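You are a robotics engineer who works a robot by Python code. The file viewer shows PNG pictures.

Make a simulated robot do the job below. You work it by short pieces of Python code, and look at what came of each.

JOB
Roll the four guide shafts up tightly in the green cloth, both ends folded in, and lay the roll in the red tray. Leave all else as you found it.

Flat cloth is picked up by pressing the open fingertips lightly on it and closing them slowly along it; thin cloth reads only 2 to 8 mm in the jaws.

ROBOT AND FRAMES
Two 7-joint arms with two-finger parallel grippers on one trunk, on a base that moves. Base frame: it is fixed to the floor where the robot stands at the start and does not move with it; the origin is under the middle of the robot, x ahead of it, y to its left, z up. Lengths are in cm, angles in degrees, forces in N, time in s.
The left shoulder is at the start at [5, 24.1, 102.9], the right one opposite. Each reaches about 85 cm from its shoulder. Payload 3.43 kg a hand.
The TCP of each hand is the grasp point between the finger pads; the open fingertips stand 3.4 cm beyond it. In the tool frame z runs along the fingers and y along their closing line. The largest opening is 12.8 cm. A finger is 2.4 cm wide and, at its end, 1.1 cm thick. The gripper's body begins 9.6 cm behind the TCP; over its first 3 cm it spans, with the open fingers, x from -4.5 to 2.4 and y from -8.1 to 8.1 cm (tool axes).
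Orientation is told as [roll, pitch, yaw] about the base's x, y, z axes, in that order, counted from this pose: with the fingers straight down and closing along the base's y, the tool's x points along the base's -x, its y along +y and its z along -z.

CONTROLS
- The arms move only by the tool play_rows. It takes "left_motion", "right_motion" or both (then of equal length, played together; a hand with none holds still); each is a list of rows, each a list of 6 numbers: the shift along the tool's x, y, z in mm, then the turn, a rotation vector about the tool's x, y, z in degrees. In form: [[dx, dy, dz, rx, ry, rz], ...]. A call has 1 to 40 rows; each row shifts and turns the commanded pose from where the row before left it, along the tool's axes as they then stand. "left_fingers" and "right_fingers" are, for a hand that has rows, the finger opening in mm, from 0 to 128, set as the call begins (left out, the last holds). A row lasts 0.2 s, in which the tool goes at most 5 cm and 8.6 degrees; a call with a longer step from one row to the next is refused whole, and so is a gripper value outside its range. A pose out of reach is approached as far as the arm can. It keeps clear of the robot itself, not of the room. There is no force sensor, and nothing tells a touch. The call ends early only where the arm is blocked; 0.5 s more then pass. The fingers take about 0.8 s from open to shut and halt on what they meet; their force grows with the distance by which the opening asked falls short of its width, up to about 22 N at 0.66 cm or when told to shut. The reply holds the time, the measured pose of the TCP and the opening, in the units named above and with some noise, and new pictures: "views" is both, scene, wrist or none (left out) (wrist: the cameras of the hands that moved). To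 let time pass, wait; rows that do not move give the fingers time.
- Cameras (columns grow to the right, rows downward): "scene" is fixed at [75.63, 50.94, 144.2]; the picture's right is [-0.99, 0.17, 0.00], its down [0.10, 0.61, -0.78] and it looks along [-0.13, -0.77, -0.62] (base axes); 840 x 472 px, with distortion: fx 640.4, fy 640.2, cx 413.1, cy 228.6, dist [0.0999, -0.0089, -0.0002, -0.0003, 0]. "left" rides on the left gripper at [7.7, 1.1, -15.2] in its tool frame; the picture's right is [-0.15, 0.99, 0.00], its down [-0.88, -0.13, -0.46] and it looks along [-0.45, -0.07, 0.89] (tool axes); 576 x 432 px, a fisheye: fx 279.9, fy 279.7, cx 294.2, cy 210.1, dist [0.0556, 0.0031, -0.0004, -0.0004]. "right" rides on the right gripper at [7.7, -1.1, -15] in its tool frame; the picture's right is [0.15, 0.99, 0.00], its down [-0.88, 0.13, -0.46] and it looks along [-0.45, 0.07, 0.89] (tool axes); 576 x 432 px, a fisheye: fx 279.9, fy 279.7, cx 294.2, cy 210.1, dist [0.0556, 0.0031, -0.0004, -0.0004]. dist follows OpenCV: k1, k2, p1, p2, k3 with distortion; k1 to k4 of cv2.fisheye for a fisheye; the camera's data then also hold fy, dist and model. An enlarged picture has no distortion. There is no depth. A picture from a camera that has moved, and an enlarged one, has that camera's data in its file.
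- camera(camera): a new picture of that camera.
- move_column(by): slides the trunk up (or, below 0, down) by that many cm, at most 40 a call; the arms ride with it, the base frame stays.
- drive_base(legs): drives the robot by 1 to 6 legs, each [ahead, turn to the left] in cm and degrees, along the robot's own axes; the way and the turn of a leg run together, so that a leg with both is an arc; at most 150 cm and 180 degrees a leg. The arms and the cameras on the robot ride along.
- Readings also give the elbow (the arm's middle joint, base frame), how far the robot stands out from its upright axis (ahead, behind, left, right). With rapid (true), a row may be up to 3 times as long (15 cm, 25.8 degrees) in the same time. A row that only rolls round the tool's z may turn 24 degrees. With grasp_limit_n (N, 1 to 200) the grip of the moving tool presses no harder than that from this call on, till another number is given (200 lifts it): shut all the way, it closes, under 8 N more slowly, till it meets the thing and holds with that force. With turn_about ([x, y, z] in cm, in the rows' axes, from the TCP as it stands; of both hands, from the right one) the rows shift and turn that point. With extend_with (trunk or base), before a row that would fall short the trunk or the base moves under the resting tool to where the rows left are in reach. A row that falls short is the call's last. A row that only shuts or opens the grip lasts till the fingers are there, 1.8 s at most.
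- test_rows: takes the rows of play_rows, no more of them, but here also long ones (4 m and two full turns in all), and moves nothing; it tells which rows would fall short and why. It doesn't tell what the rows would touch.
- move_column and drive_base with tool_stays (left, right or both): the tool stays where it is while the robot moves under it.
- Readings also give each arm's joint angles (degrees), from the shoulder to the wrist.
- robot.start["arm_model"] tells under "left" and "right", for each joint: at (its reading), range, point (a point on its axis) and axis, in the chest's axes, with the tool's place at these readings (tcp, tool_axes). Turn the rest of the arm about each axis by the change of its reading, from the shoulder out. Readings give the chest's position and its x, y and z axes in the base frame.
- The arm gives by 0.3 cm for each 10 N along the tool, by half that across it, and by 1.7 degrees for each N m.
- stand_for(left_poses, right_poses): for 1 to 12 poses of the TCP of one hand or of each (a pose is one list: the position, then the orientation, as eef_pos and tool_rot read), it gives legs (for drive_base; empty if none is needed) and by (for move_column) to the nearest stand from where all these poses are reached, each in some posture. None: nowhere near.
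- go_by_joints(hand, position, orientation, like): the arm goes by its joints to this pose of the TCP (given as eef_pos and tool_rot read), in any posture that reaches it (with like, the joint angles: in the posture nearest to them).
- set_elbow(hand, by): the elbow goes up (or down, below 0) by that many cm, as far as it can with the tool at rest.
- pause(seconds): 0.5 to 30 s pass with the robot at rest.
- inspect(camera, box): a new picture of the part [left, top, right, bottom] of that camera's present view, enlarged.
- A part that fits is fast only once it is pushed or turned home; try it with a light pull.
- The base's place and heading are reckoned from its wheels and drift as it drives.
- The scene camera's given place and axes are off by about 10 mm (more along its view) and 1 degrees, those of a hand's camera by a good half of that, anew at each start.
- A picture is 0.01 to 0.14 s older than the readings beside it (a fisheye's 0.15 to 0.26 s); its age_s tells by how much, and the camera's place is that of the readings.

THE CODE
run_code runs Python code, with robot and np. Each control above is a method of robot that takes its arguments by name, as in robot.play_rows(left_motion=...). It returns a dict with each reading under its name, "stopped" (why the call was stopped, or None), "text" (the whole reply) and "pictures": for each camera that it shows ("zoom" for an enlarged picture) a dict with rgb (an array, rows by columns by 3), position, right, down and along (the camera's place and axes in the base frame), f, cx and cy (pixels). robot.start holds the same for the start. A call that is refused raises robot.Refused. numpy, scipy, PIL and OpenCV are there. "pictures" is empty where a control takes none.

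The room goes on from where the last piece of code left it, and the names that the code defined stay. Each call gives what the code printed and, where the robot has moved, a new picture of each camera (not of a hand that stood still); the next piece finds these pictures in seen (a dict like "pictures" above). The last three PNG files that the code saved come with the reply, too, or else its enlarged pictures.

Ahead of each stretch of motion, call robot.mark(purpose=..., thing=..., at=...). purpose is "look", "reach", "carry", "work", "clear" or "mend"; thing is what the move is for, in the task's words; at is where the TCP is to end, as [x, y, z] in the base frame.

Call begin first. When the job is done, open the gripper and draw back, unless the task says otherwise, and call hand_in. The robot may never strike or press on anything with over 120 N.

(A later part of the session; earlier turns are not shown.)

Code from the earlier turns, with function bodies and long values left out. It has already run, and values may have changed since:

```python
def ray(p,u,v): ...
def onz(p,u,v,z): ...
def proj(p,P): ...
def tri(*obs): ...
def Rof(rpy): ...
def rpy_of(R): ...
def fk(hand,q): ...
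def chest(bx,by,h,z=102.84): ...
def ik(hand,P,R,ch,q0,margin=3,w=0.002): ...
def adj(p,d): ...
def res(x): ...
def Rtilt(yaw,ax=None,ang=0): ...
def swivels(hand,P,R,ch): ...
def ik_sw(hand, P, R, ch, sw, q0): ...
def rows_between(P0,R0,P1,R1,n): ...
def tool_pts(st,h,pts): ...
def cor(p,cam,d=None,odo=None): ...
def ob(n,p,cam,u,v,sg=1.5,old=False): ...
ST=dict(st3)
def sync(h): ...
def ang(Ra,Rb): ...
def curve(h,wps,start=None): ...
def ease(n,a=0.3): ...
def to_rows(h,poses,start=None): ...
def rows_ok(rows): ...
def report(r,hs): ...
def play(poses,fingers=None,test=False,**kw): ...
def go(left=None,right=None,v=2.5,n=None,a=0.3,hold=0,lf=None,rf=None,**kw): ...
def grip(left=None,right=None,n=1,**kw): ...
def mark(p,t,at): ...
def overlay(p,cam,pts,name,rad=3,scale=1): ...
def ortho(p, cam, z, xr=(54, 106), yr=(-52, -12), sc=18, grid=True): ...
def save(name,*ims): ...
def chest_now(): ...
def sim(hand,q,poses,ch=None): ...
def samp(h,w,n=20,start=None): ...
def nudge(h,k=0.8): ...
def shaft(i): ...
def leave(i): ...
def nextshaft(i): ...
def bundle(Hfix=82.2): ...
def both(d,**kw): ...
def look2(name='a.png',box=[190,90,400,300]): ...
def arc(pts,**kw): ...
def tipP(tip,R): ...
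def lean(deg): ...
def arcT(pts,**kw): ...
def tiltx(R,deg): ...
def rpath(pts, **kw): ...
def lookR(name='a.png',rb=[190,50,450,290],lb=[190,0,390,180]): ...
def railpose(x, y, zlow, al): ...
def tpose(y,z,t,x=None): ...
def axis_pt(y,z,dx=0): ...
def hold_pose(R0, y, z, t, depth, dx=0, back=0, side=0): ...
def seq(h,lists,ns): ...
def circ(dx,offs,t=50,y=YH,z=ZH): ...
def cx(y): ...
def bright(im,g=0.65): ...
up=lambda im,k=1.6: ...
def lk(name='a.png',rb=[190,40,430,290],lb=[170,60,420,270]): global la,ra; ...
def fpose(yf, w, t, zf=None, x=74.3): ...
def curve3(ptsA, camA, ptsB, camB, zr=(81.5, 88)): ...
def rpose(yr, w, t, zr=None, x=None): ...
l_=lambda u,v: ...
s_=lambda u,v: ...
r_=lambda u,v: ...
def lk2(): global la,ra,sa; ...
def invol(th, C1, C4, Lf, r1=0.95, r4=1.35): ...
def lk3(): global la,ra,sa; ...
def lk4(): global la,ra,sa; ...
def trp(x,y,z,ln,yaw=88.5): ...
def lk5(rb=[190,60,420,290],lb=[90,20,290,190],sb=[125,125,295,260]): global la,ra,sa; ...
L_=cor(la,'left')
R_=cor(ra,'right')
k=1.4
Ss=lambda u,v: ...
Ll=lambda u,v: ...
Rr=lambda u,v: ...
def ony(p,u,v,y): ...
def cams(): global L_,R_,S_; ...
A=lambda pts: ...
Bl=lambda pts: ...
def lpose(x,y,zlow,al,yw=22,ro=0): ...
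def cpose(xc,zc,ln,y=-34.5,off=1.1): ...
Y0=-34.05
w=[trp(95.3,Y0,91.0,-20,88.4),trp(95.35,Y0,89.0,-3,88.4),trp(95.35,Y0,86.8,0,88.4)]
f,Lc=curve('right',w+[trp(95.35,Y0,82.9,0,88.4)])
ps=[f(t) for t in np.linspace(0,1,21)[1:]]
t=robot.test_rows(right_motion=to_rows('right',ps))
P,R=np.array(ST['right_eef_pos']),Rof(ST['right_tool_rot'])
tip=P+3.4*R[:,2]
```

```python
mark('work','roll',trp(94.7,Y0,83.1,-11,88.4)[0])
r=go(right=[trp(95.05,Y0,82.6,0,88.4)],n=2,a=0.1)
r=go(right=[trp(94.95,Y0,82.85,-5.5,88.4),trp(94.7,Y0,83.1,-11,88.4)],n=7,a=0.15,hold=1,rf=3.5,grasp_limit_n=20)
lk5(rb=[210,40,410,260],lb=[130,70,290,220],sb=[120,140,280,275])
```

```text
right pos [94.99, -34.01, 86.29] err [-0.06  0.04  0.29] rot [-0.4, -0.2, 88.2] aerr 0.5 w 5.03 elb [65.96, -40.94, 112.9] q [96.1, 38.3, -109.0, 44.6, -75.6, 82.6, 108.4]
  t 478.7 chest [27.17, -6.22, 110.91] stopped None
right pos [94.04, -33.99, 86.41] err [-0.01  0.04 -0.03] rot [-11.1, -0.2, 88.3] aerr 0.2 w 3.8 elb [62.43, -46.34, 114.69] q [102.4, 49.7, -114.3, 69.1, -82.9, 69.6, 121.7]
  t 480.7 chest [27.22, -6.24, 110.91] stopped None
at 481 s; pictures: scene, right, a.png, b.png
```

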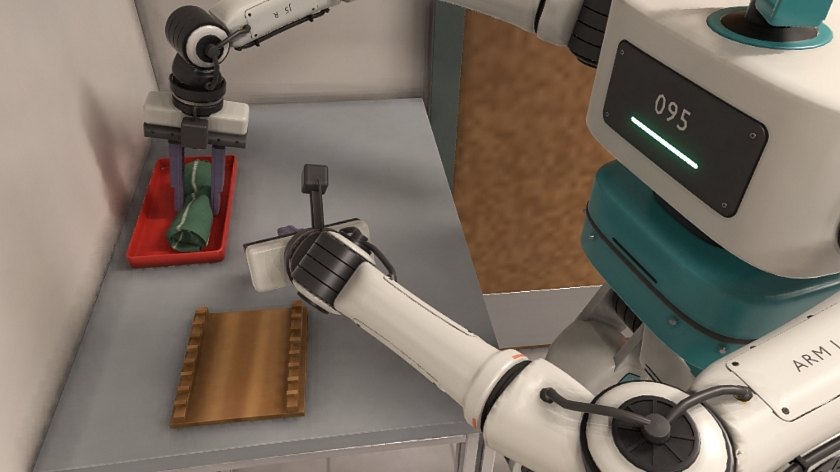

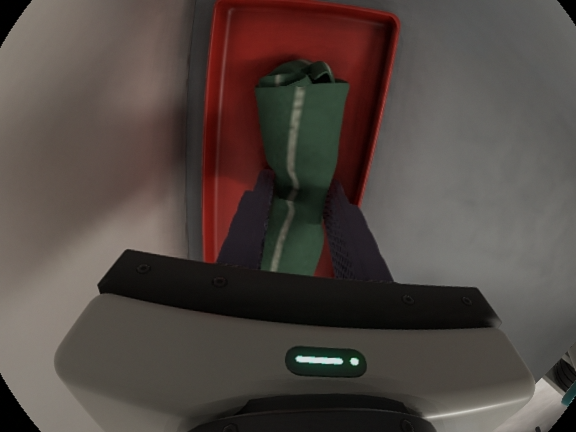

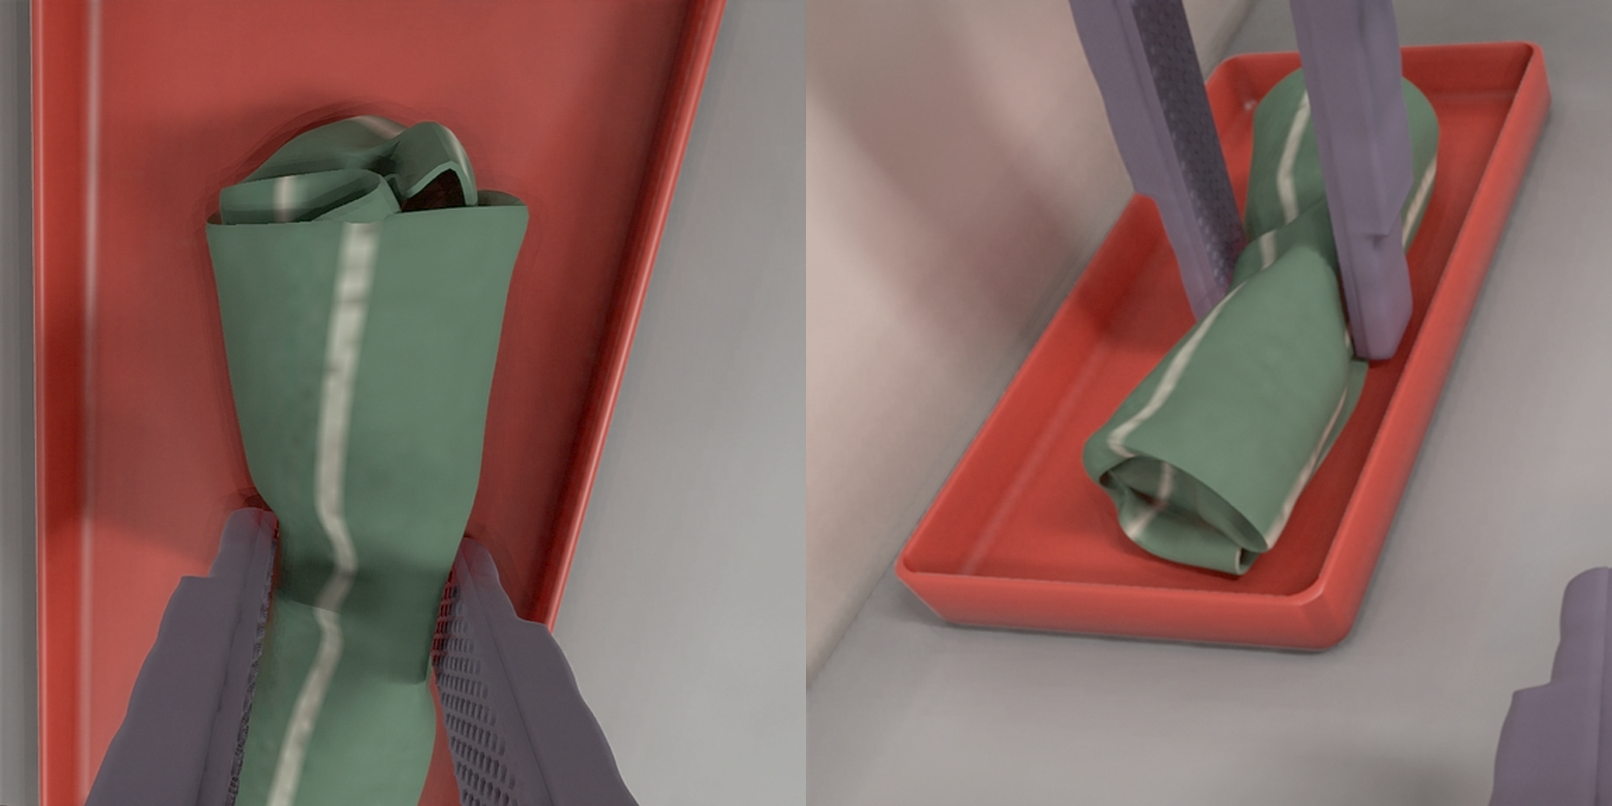

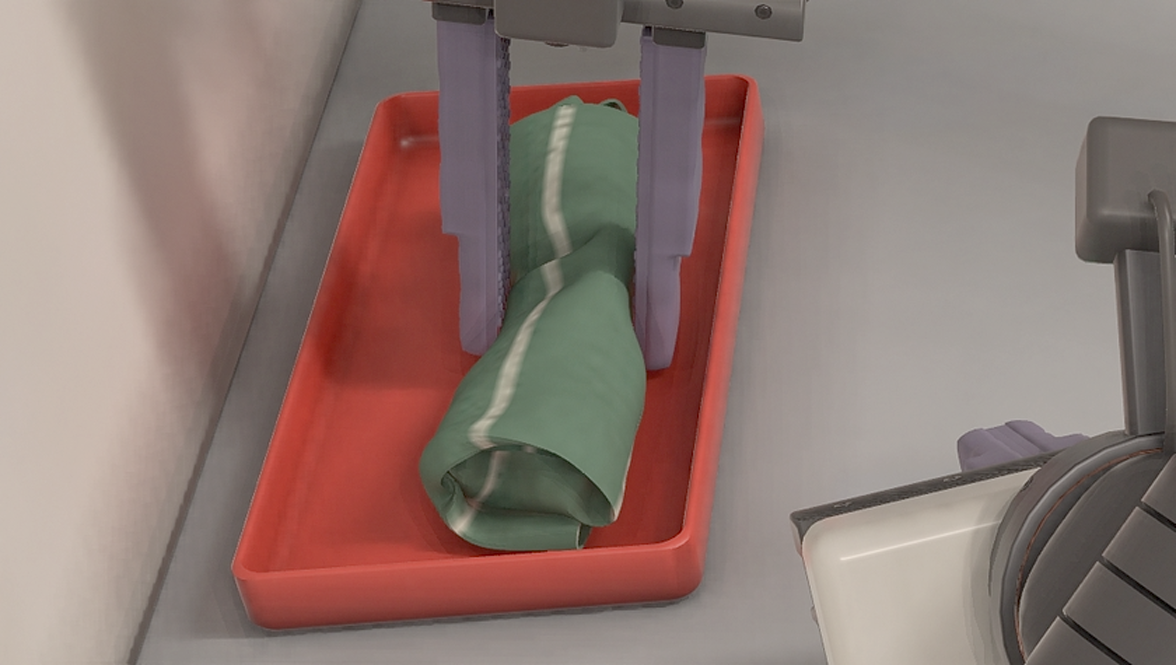

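```python
w=[trp(94.8,Y0,83.3,-7,88.4)]
mark('clear','roll',trp(93.5,Y0,91.0,-6,88.4)[0])
r=go(right=w,n=3,a=0.1,rf=5.7,grasp_limit_n=200)
r=go(right=[trp(94.75,Y0,86.0,-5,88.4),trp(94.4,Y0,89.0,-5,88.4),trp(93.5,Y0,91.0,-6,88.4)],n=9,a=0.25)
lk5(rb=[220,50,400,250],lb=[130,70,290,220],sb=[120,140,280,275])
```

```text
right pos [94.29, -33.93, 86.68] err [-0.1   0.11  0.01] rot [-7.3, -0.2, 88.3] aerr 0.4 w 5.72 elb [63.48, -44.56, 114.63] q [101.2, 46.3, -113.3, 62.0, -79.1, 73.8, 117.5]
  t 481.7 chest [27.21, -6.25, 110.91] stopped None
right pos [93.02, -34.08, 94.35] err [-0.12 -0.04 -0.03] rot [-6.1, -0.1, 88.2] aerr 0.2 w 5.72 elb [62.65, -45.32, 117.43] q [109.0, 46.9, -111.3, 63.0, -78.0, 84.2, 117.5]
  t 484.0 chest [27.21, -6.24, 110.91] stopped None
at 484 s; pictures: scene, right, a.png, b.png
```

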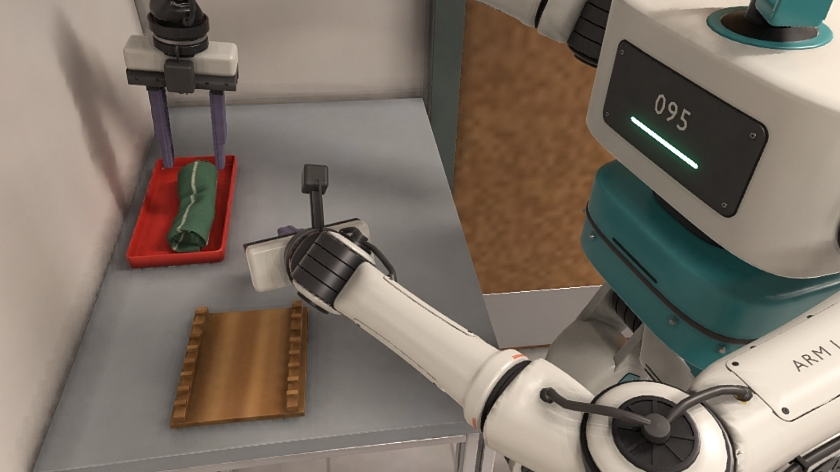

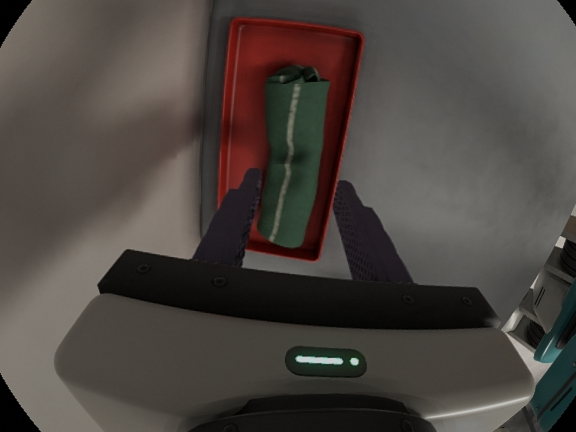

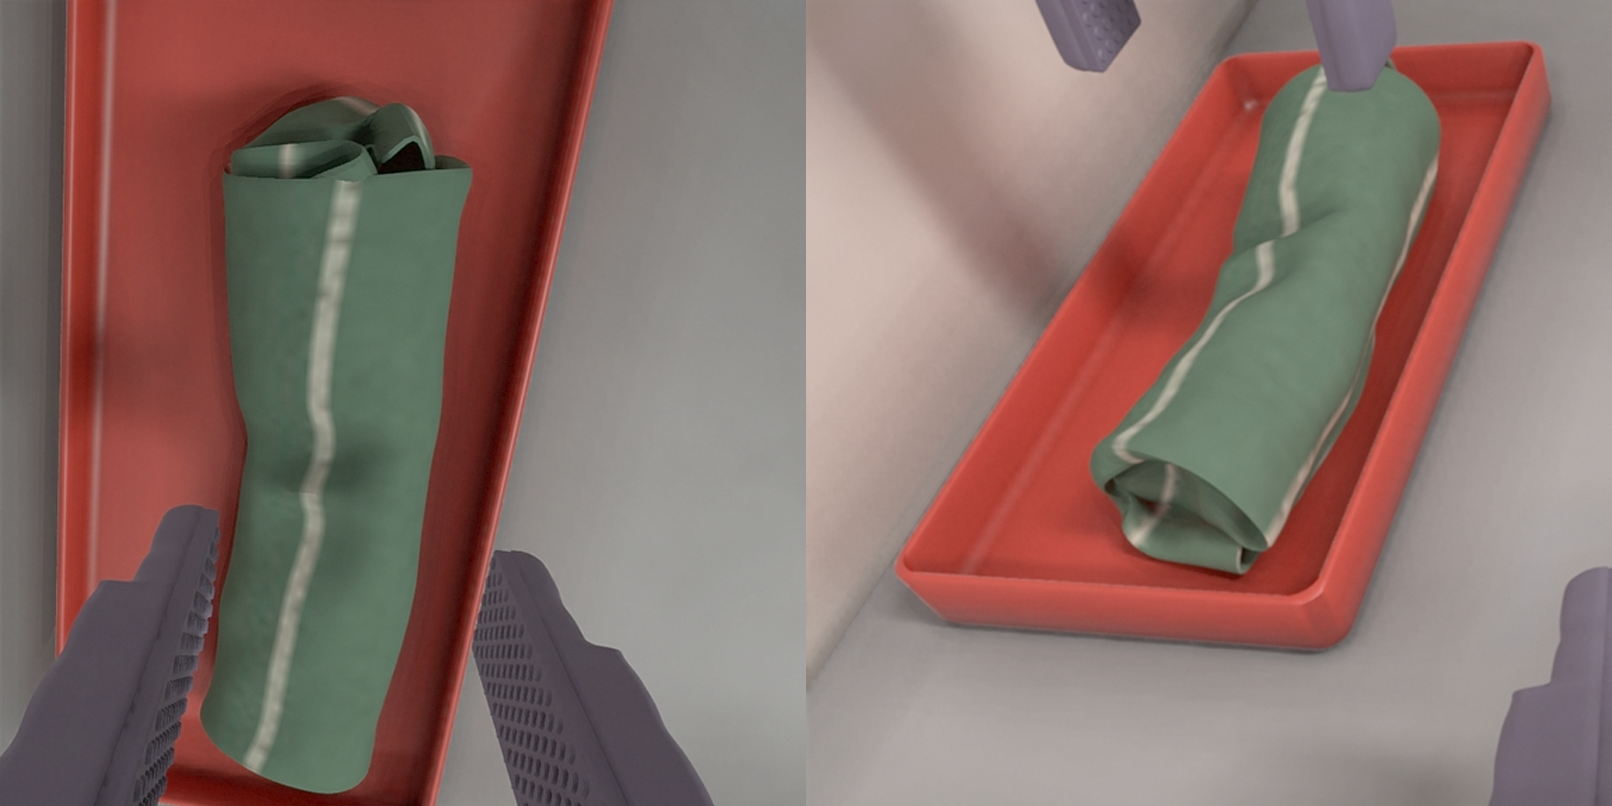

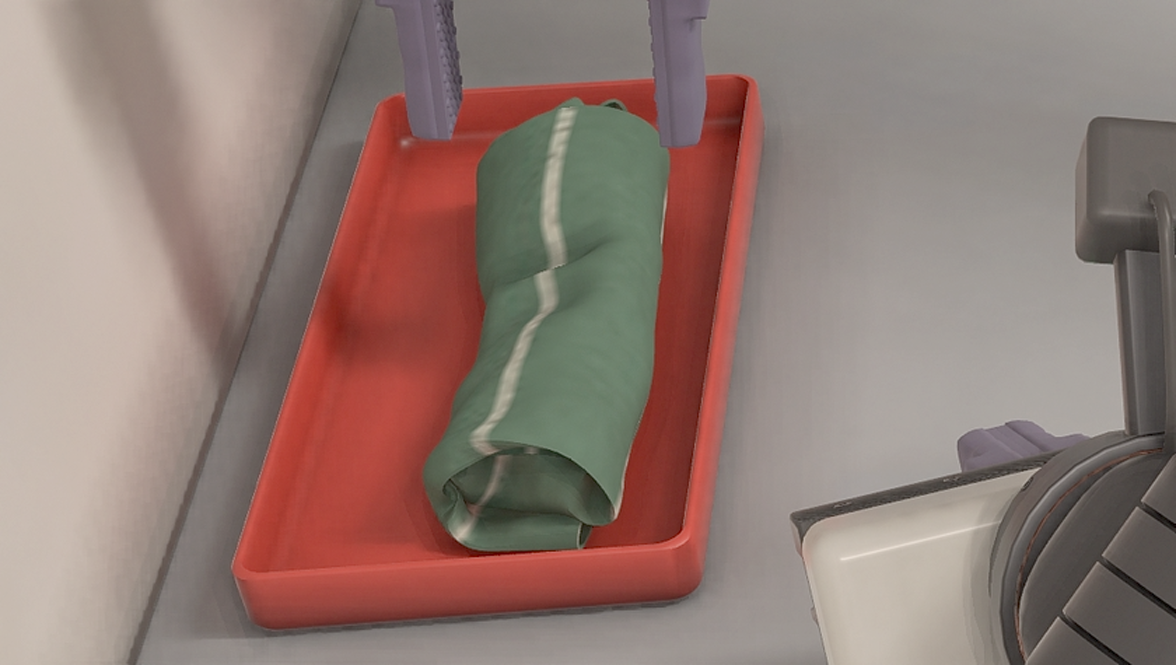

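```python
cams()
fr=[onz(*Rr(*p),84.5) for p in [(471,175),(455,260),(443,380),(428,500),(413,620),(385,700),(368,780)]]
re_=[onz(*Rr(*p),84.5) for p in [(224,178),(228,300),(246,430),(235,530),(215,650),(201,720)]]
print('front',np.round(fr,2)[:,:2].tolist()); print('rear',np.round(re_,2)[:,:2].tolist())
print('s4',curve3(A([(348,185),(335,260),(320,360),(322,440),(313,500),(305,570),(285,660),(257,762)]),R_,Bl([(1322,72),(1297,130),(1286,200),(1292,225),(1264,250),(1262,285),(1220,315),(1185,360),(1158,410),(1122,440)]),L_,zr=(82,89)))
print('ends',onz(*Rr(345,97),83.2),onz(*Rr(325,792),85.3))
la=robot.inspect(camera='left',box=[170,135,240,190])['pictures']['zoom']
ra=robot.inspect(camera='right',box=[255,52,340,110])['pictures']['zoom']
sa=robot.inspect(camera='scene',box=[150,212,222,268])['pictures']['zoom']
save('a.png',up(bright(ra['rgb']),1.4),up(bright(la['rgb']),1.4)); save('b.png',up(bright(sa['rgb']),1.4))
```

```text
front [[92.03, -42.14], [92.07, -40.24], [91.87, -37.36], [91.72, -34.14], [91.56, -30.55], [91.97, -27.82], [92.07, -24.91]]
rear [[97.92, -41.33], [97.61, -38.55], [96.86, -35.31], [96.93, -32.45], [97.22, -28.6], [97.48, -26.12]]
s4 [[ 94.69 -41.61  87.1   11.46]
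 [ 94.75 -40.1   87.45   0.49]
 [ 94.87 -37.84  86.96   0.08]
 [ 94.63 -35.86  86.54   0.44]
 [ 94.71 -34.17  86.12   0.29]
 [ 94.71 -32.16  85.97   0.39]
 [ 94.92 -29.63  86.47   0.28]
 [ 95.39 -26.22  86.5    0.11]]
ends [ 95.34 -43.45  83.2 ] [ 93.34 -24.75  85.3 ]
at 484 s; pictures: a.png, b.png
```

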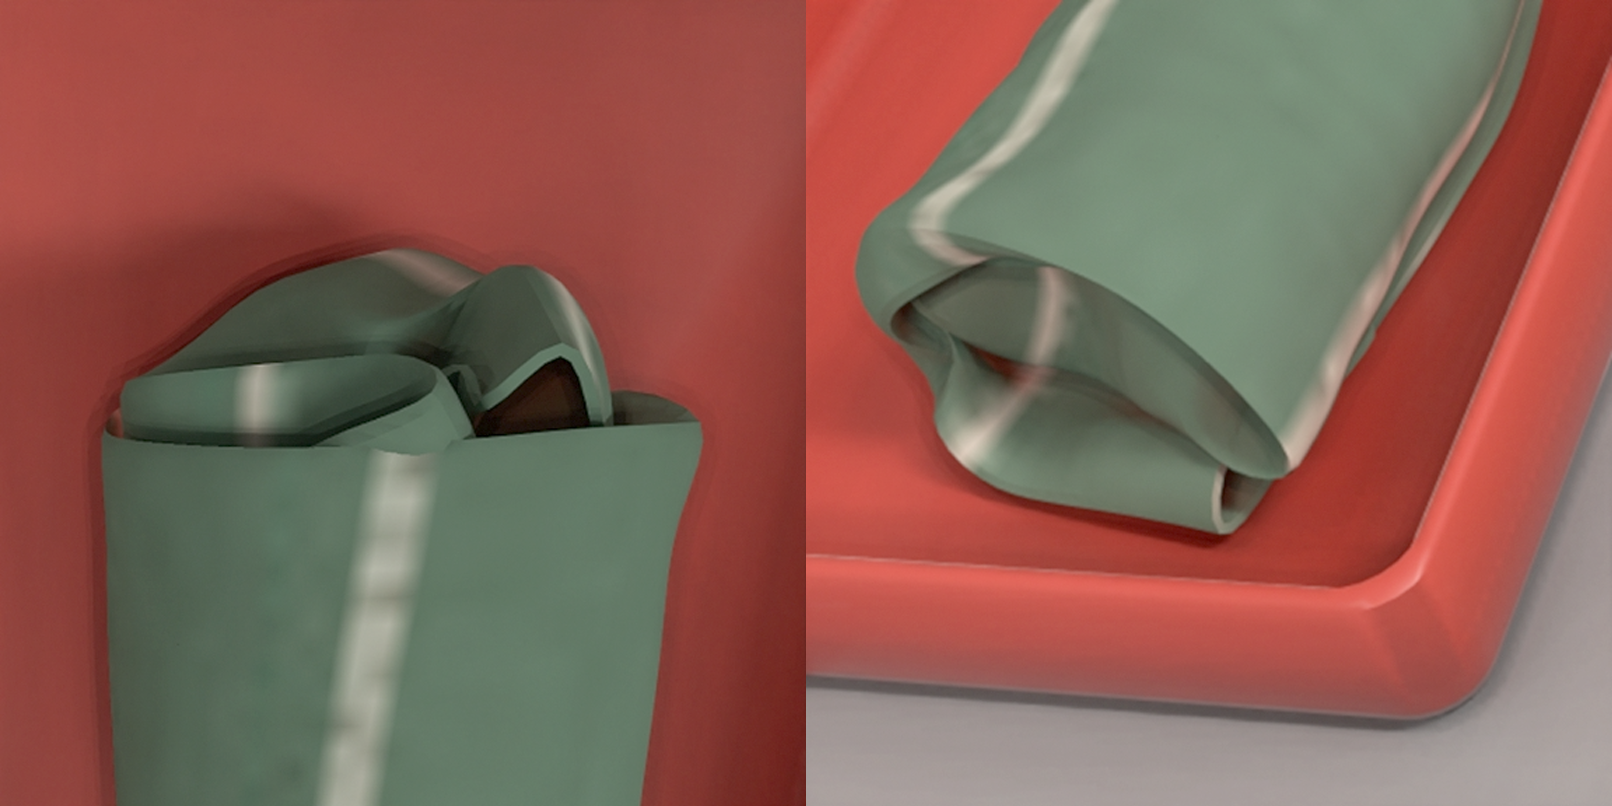

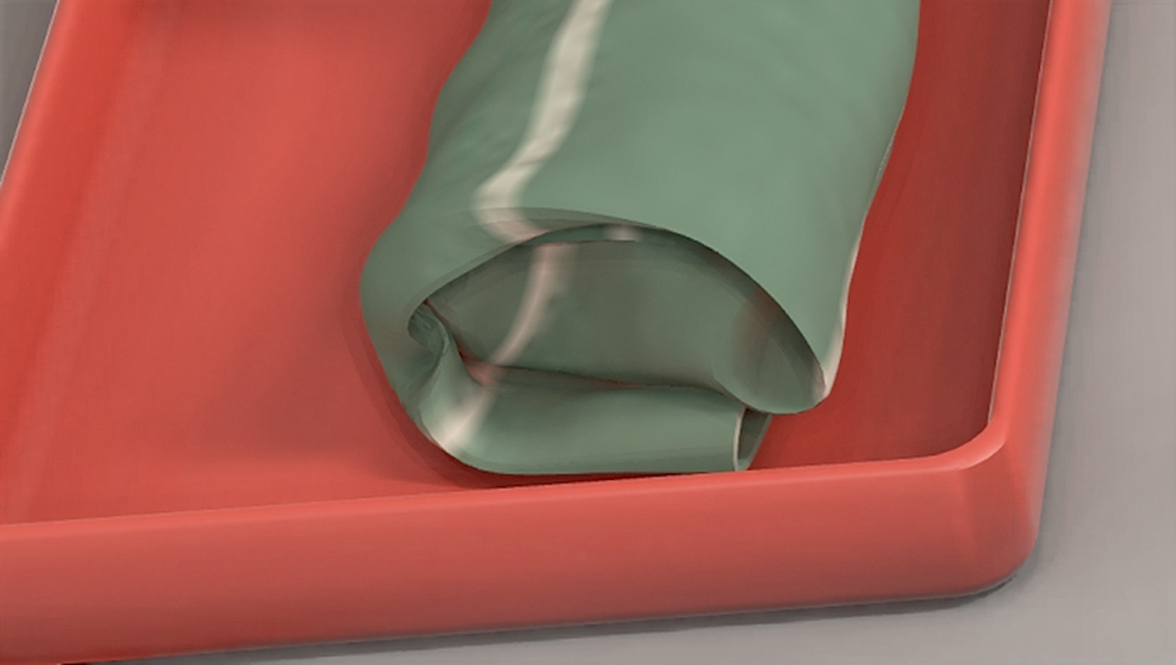

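```python
wr=[trp(90.5,Y0+0.5,95.5,-8,88.4),trp(85.0,-32.5,99.0,-8,88.4)]
f,Lc=curve('right',wr); ps=[f(t) for t in np.linspace(0,1,11)[1:]]
q,E=sim('right',ST['right_joint angles'],ps); print(np.round(q),E[:,1].min())
wl=[lpose(76.5,-11.0,93.0,33,14,0)]
if E[:,1].min()>-56:
    mark('clear','roll',wr[-1][0])
    r=go(right=wr,left=wl,v=2.2,lf=6.0)
    sa=robot.inspect(camera='scene',box=[110,130,350,290])['pictures']['zoom']; b1=sa['rgb'].astype(int)
    robot.pause(seconds=2)
    sa=robot.inspect(camera='scene',box=[110,130,350,290])['pictures']['zoom']
    s0=robot.start['pictures']['scene']['rgb']; s1=robot.camera(camera='scene')['pictures']['scene']['rgb']
    print('change in 2 s',np.abs(sa['rgb'].astype(int)-b1).mean())
    save('a.png',up(bright(sa['rgb']),1.4)); save('b.png',up(s0[90:472,60:540],1.7),up(s1[90:472,60:540],1.7))
```

```text
[ 123.   58. -110.   88.  -79.   93.  132.] -50.17100645150371
left pos [76.02, -8.81, 95.92] err [0.05 0.06 0.06] rot [0.1, 57.0, 104.2] aerr 0.1 w 5.99 elb [53.7, 34.59, 108.83] q [86.0, 23.3, -88.7, 93.1, -67.9, 37.2, -31.2]
right pos [84.49, -32.6, 102.33] err [-0.04 -0.11 -0.04] rot [-8.1, -0.1, 88.3] aerr 0.2 w 5.72 elb [57.39, -50.32, 120.12] q [122.3, 58.4, -108.3, 88.6, -79.2, 93.9, 132.1]
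  t 486.0 chest [27.21, -6.25, 110.91] stopped None
change in 2 s 1.1919005847953217
at 488 s; pictures: scene, right, left, a.png, b.png
```

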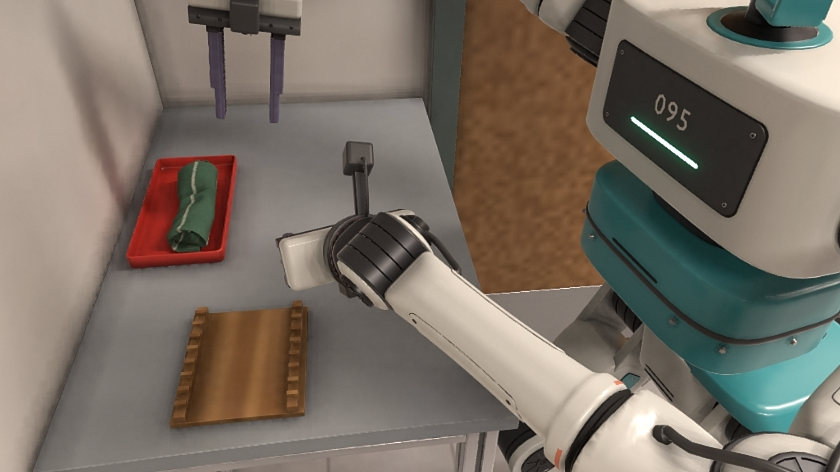

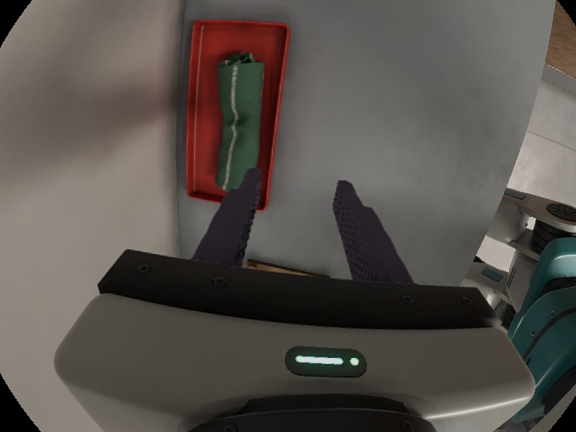

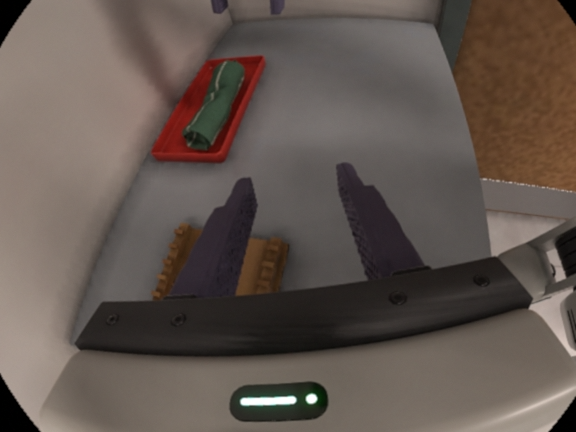

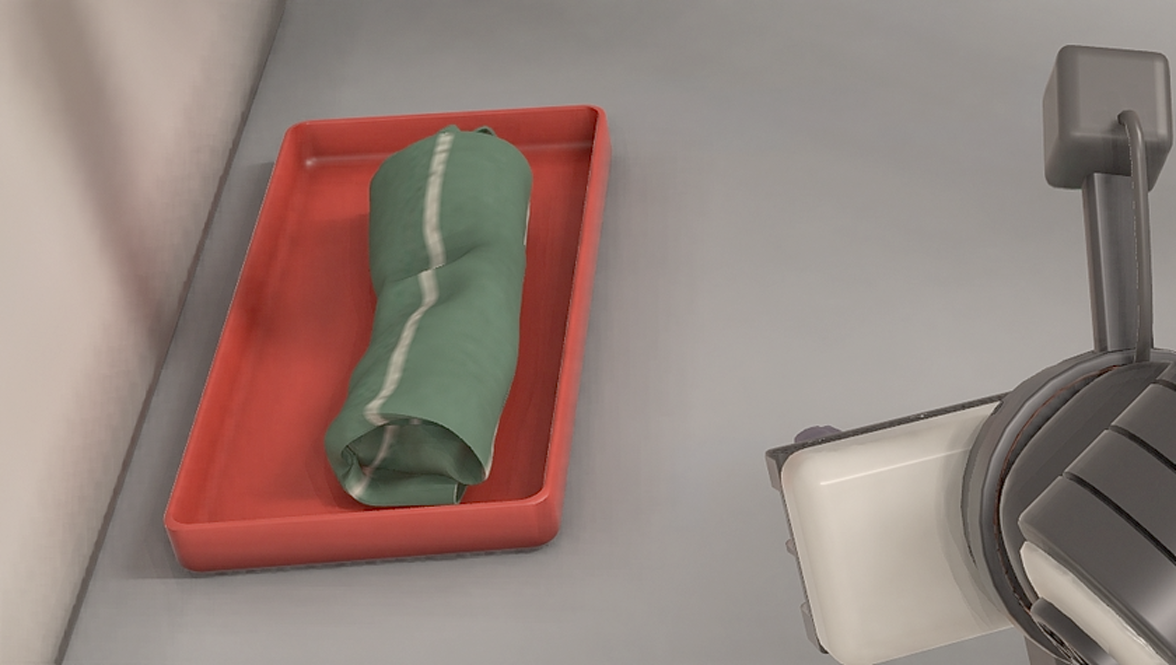

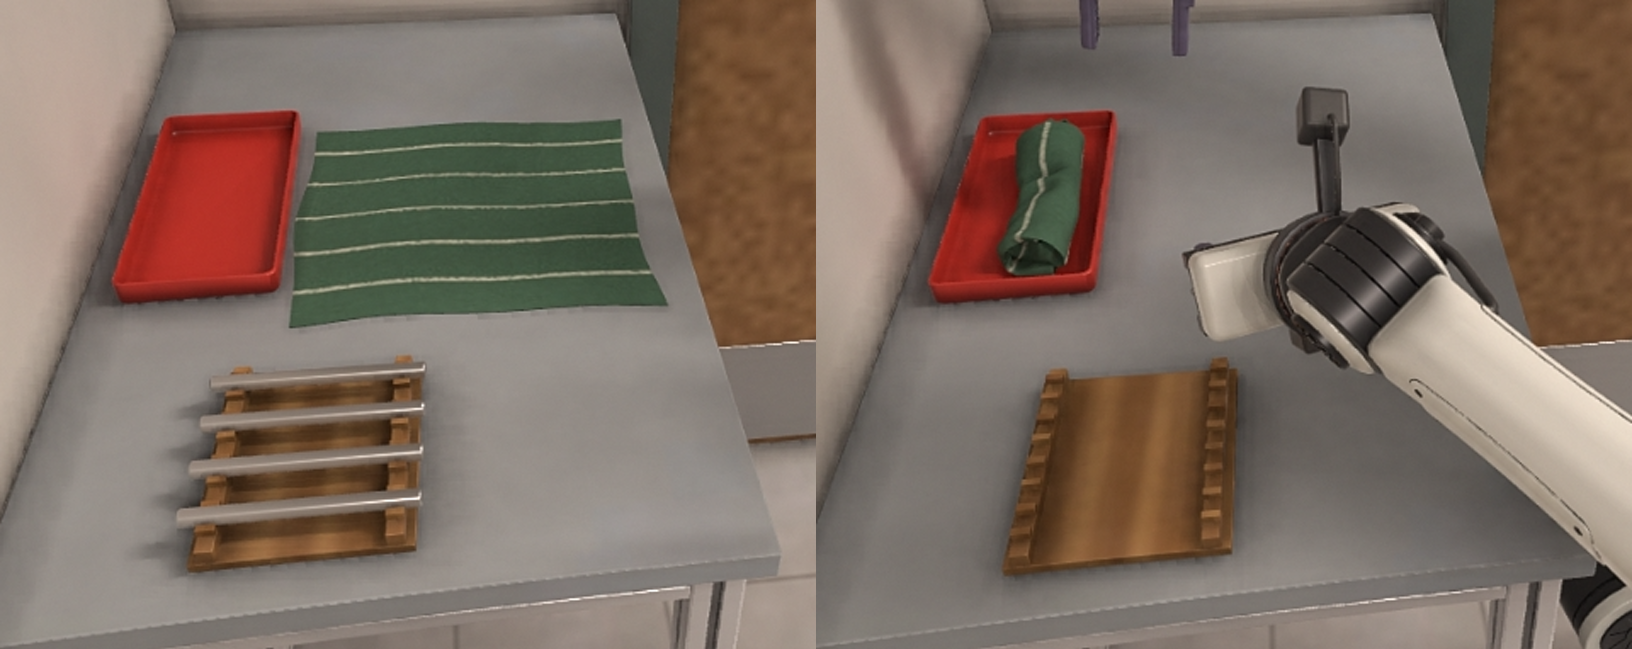

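Request:
hand_in()

```text
Handed in.
```

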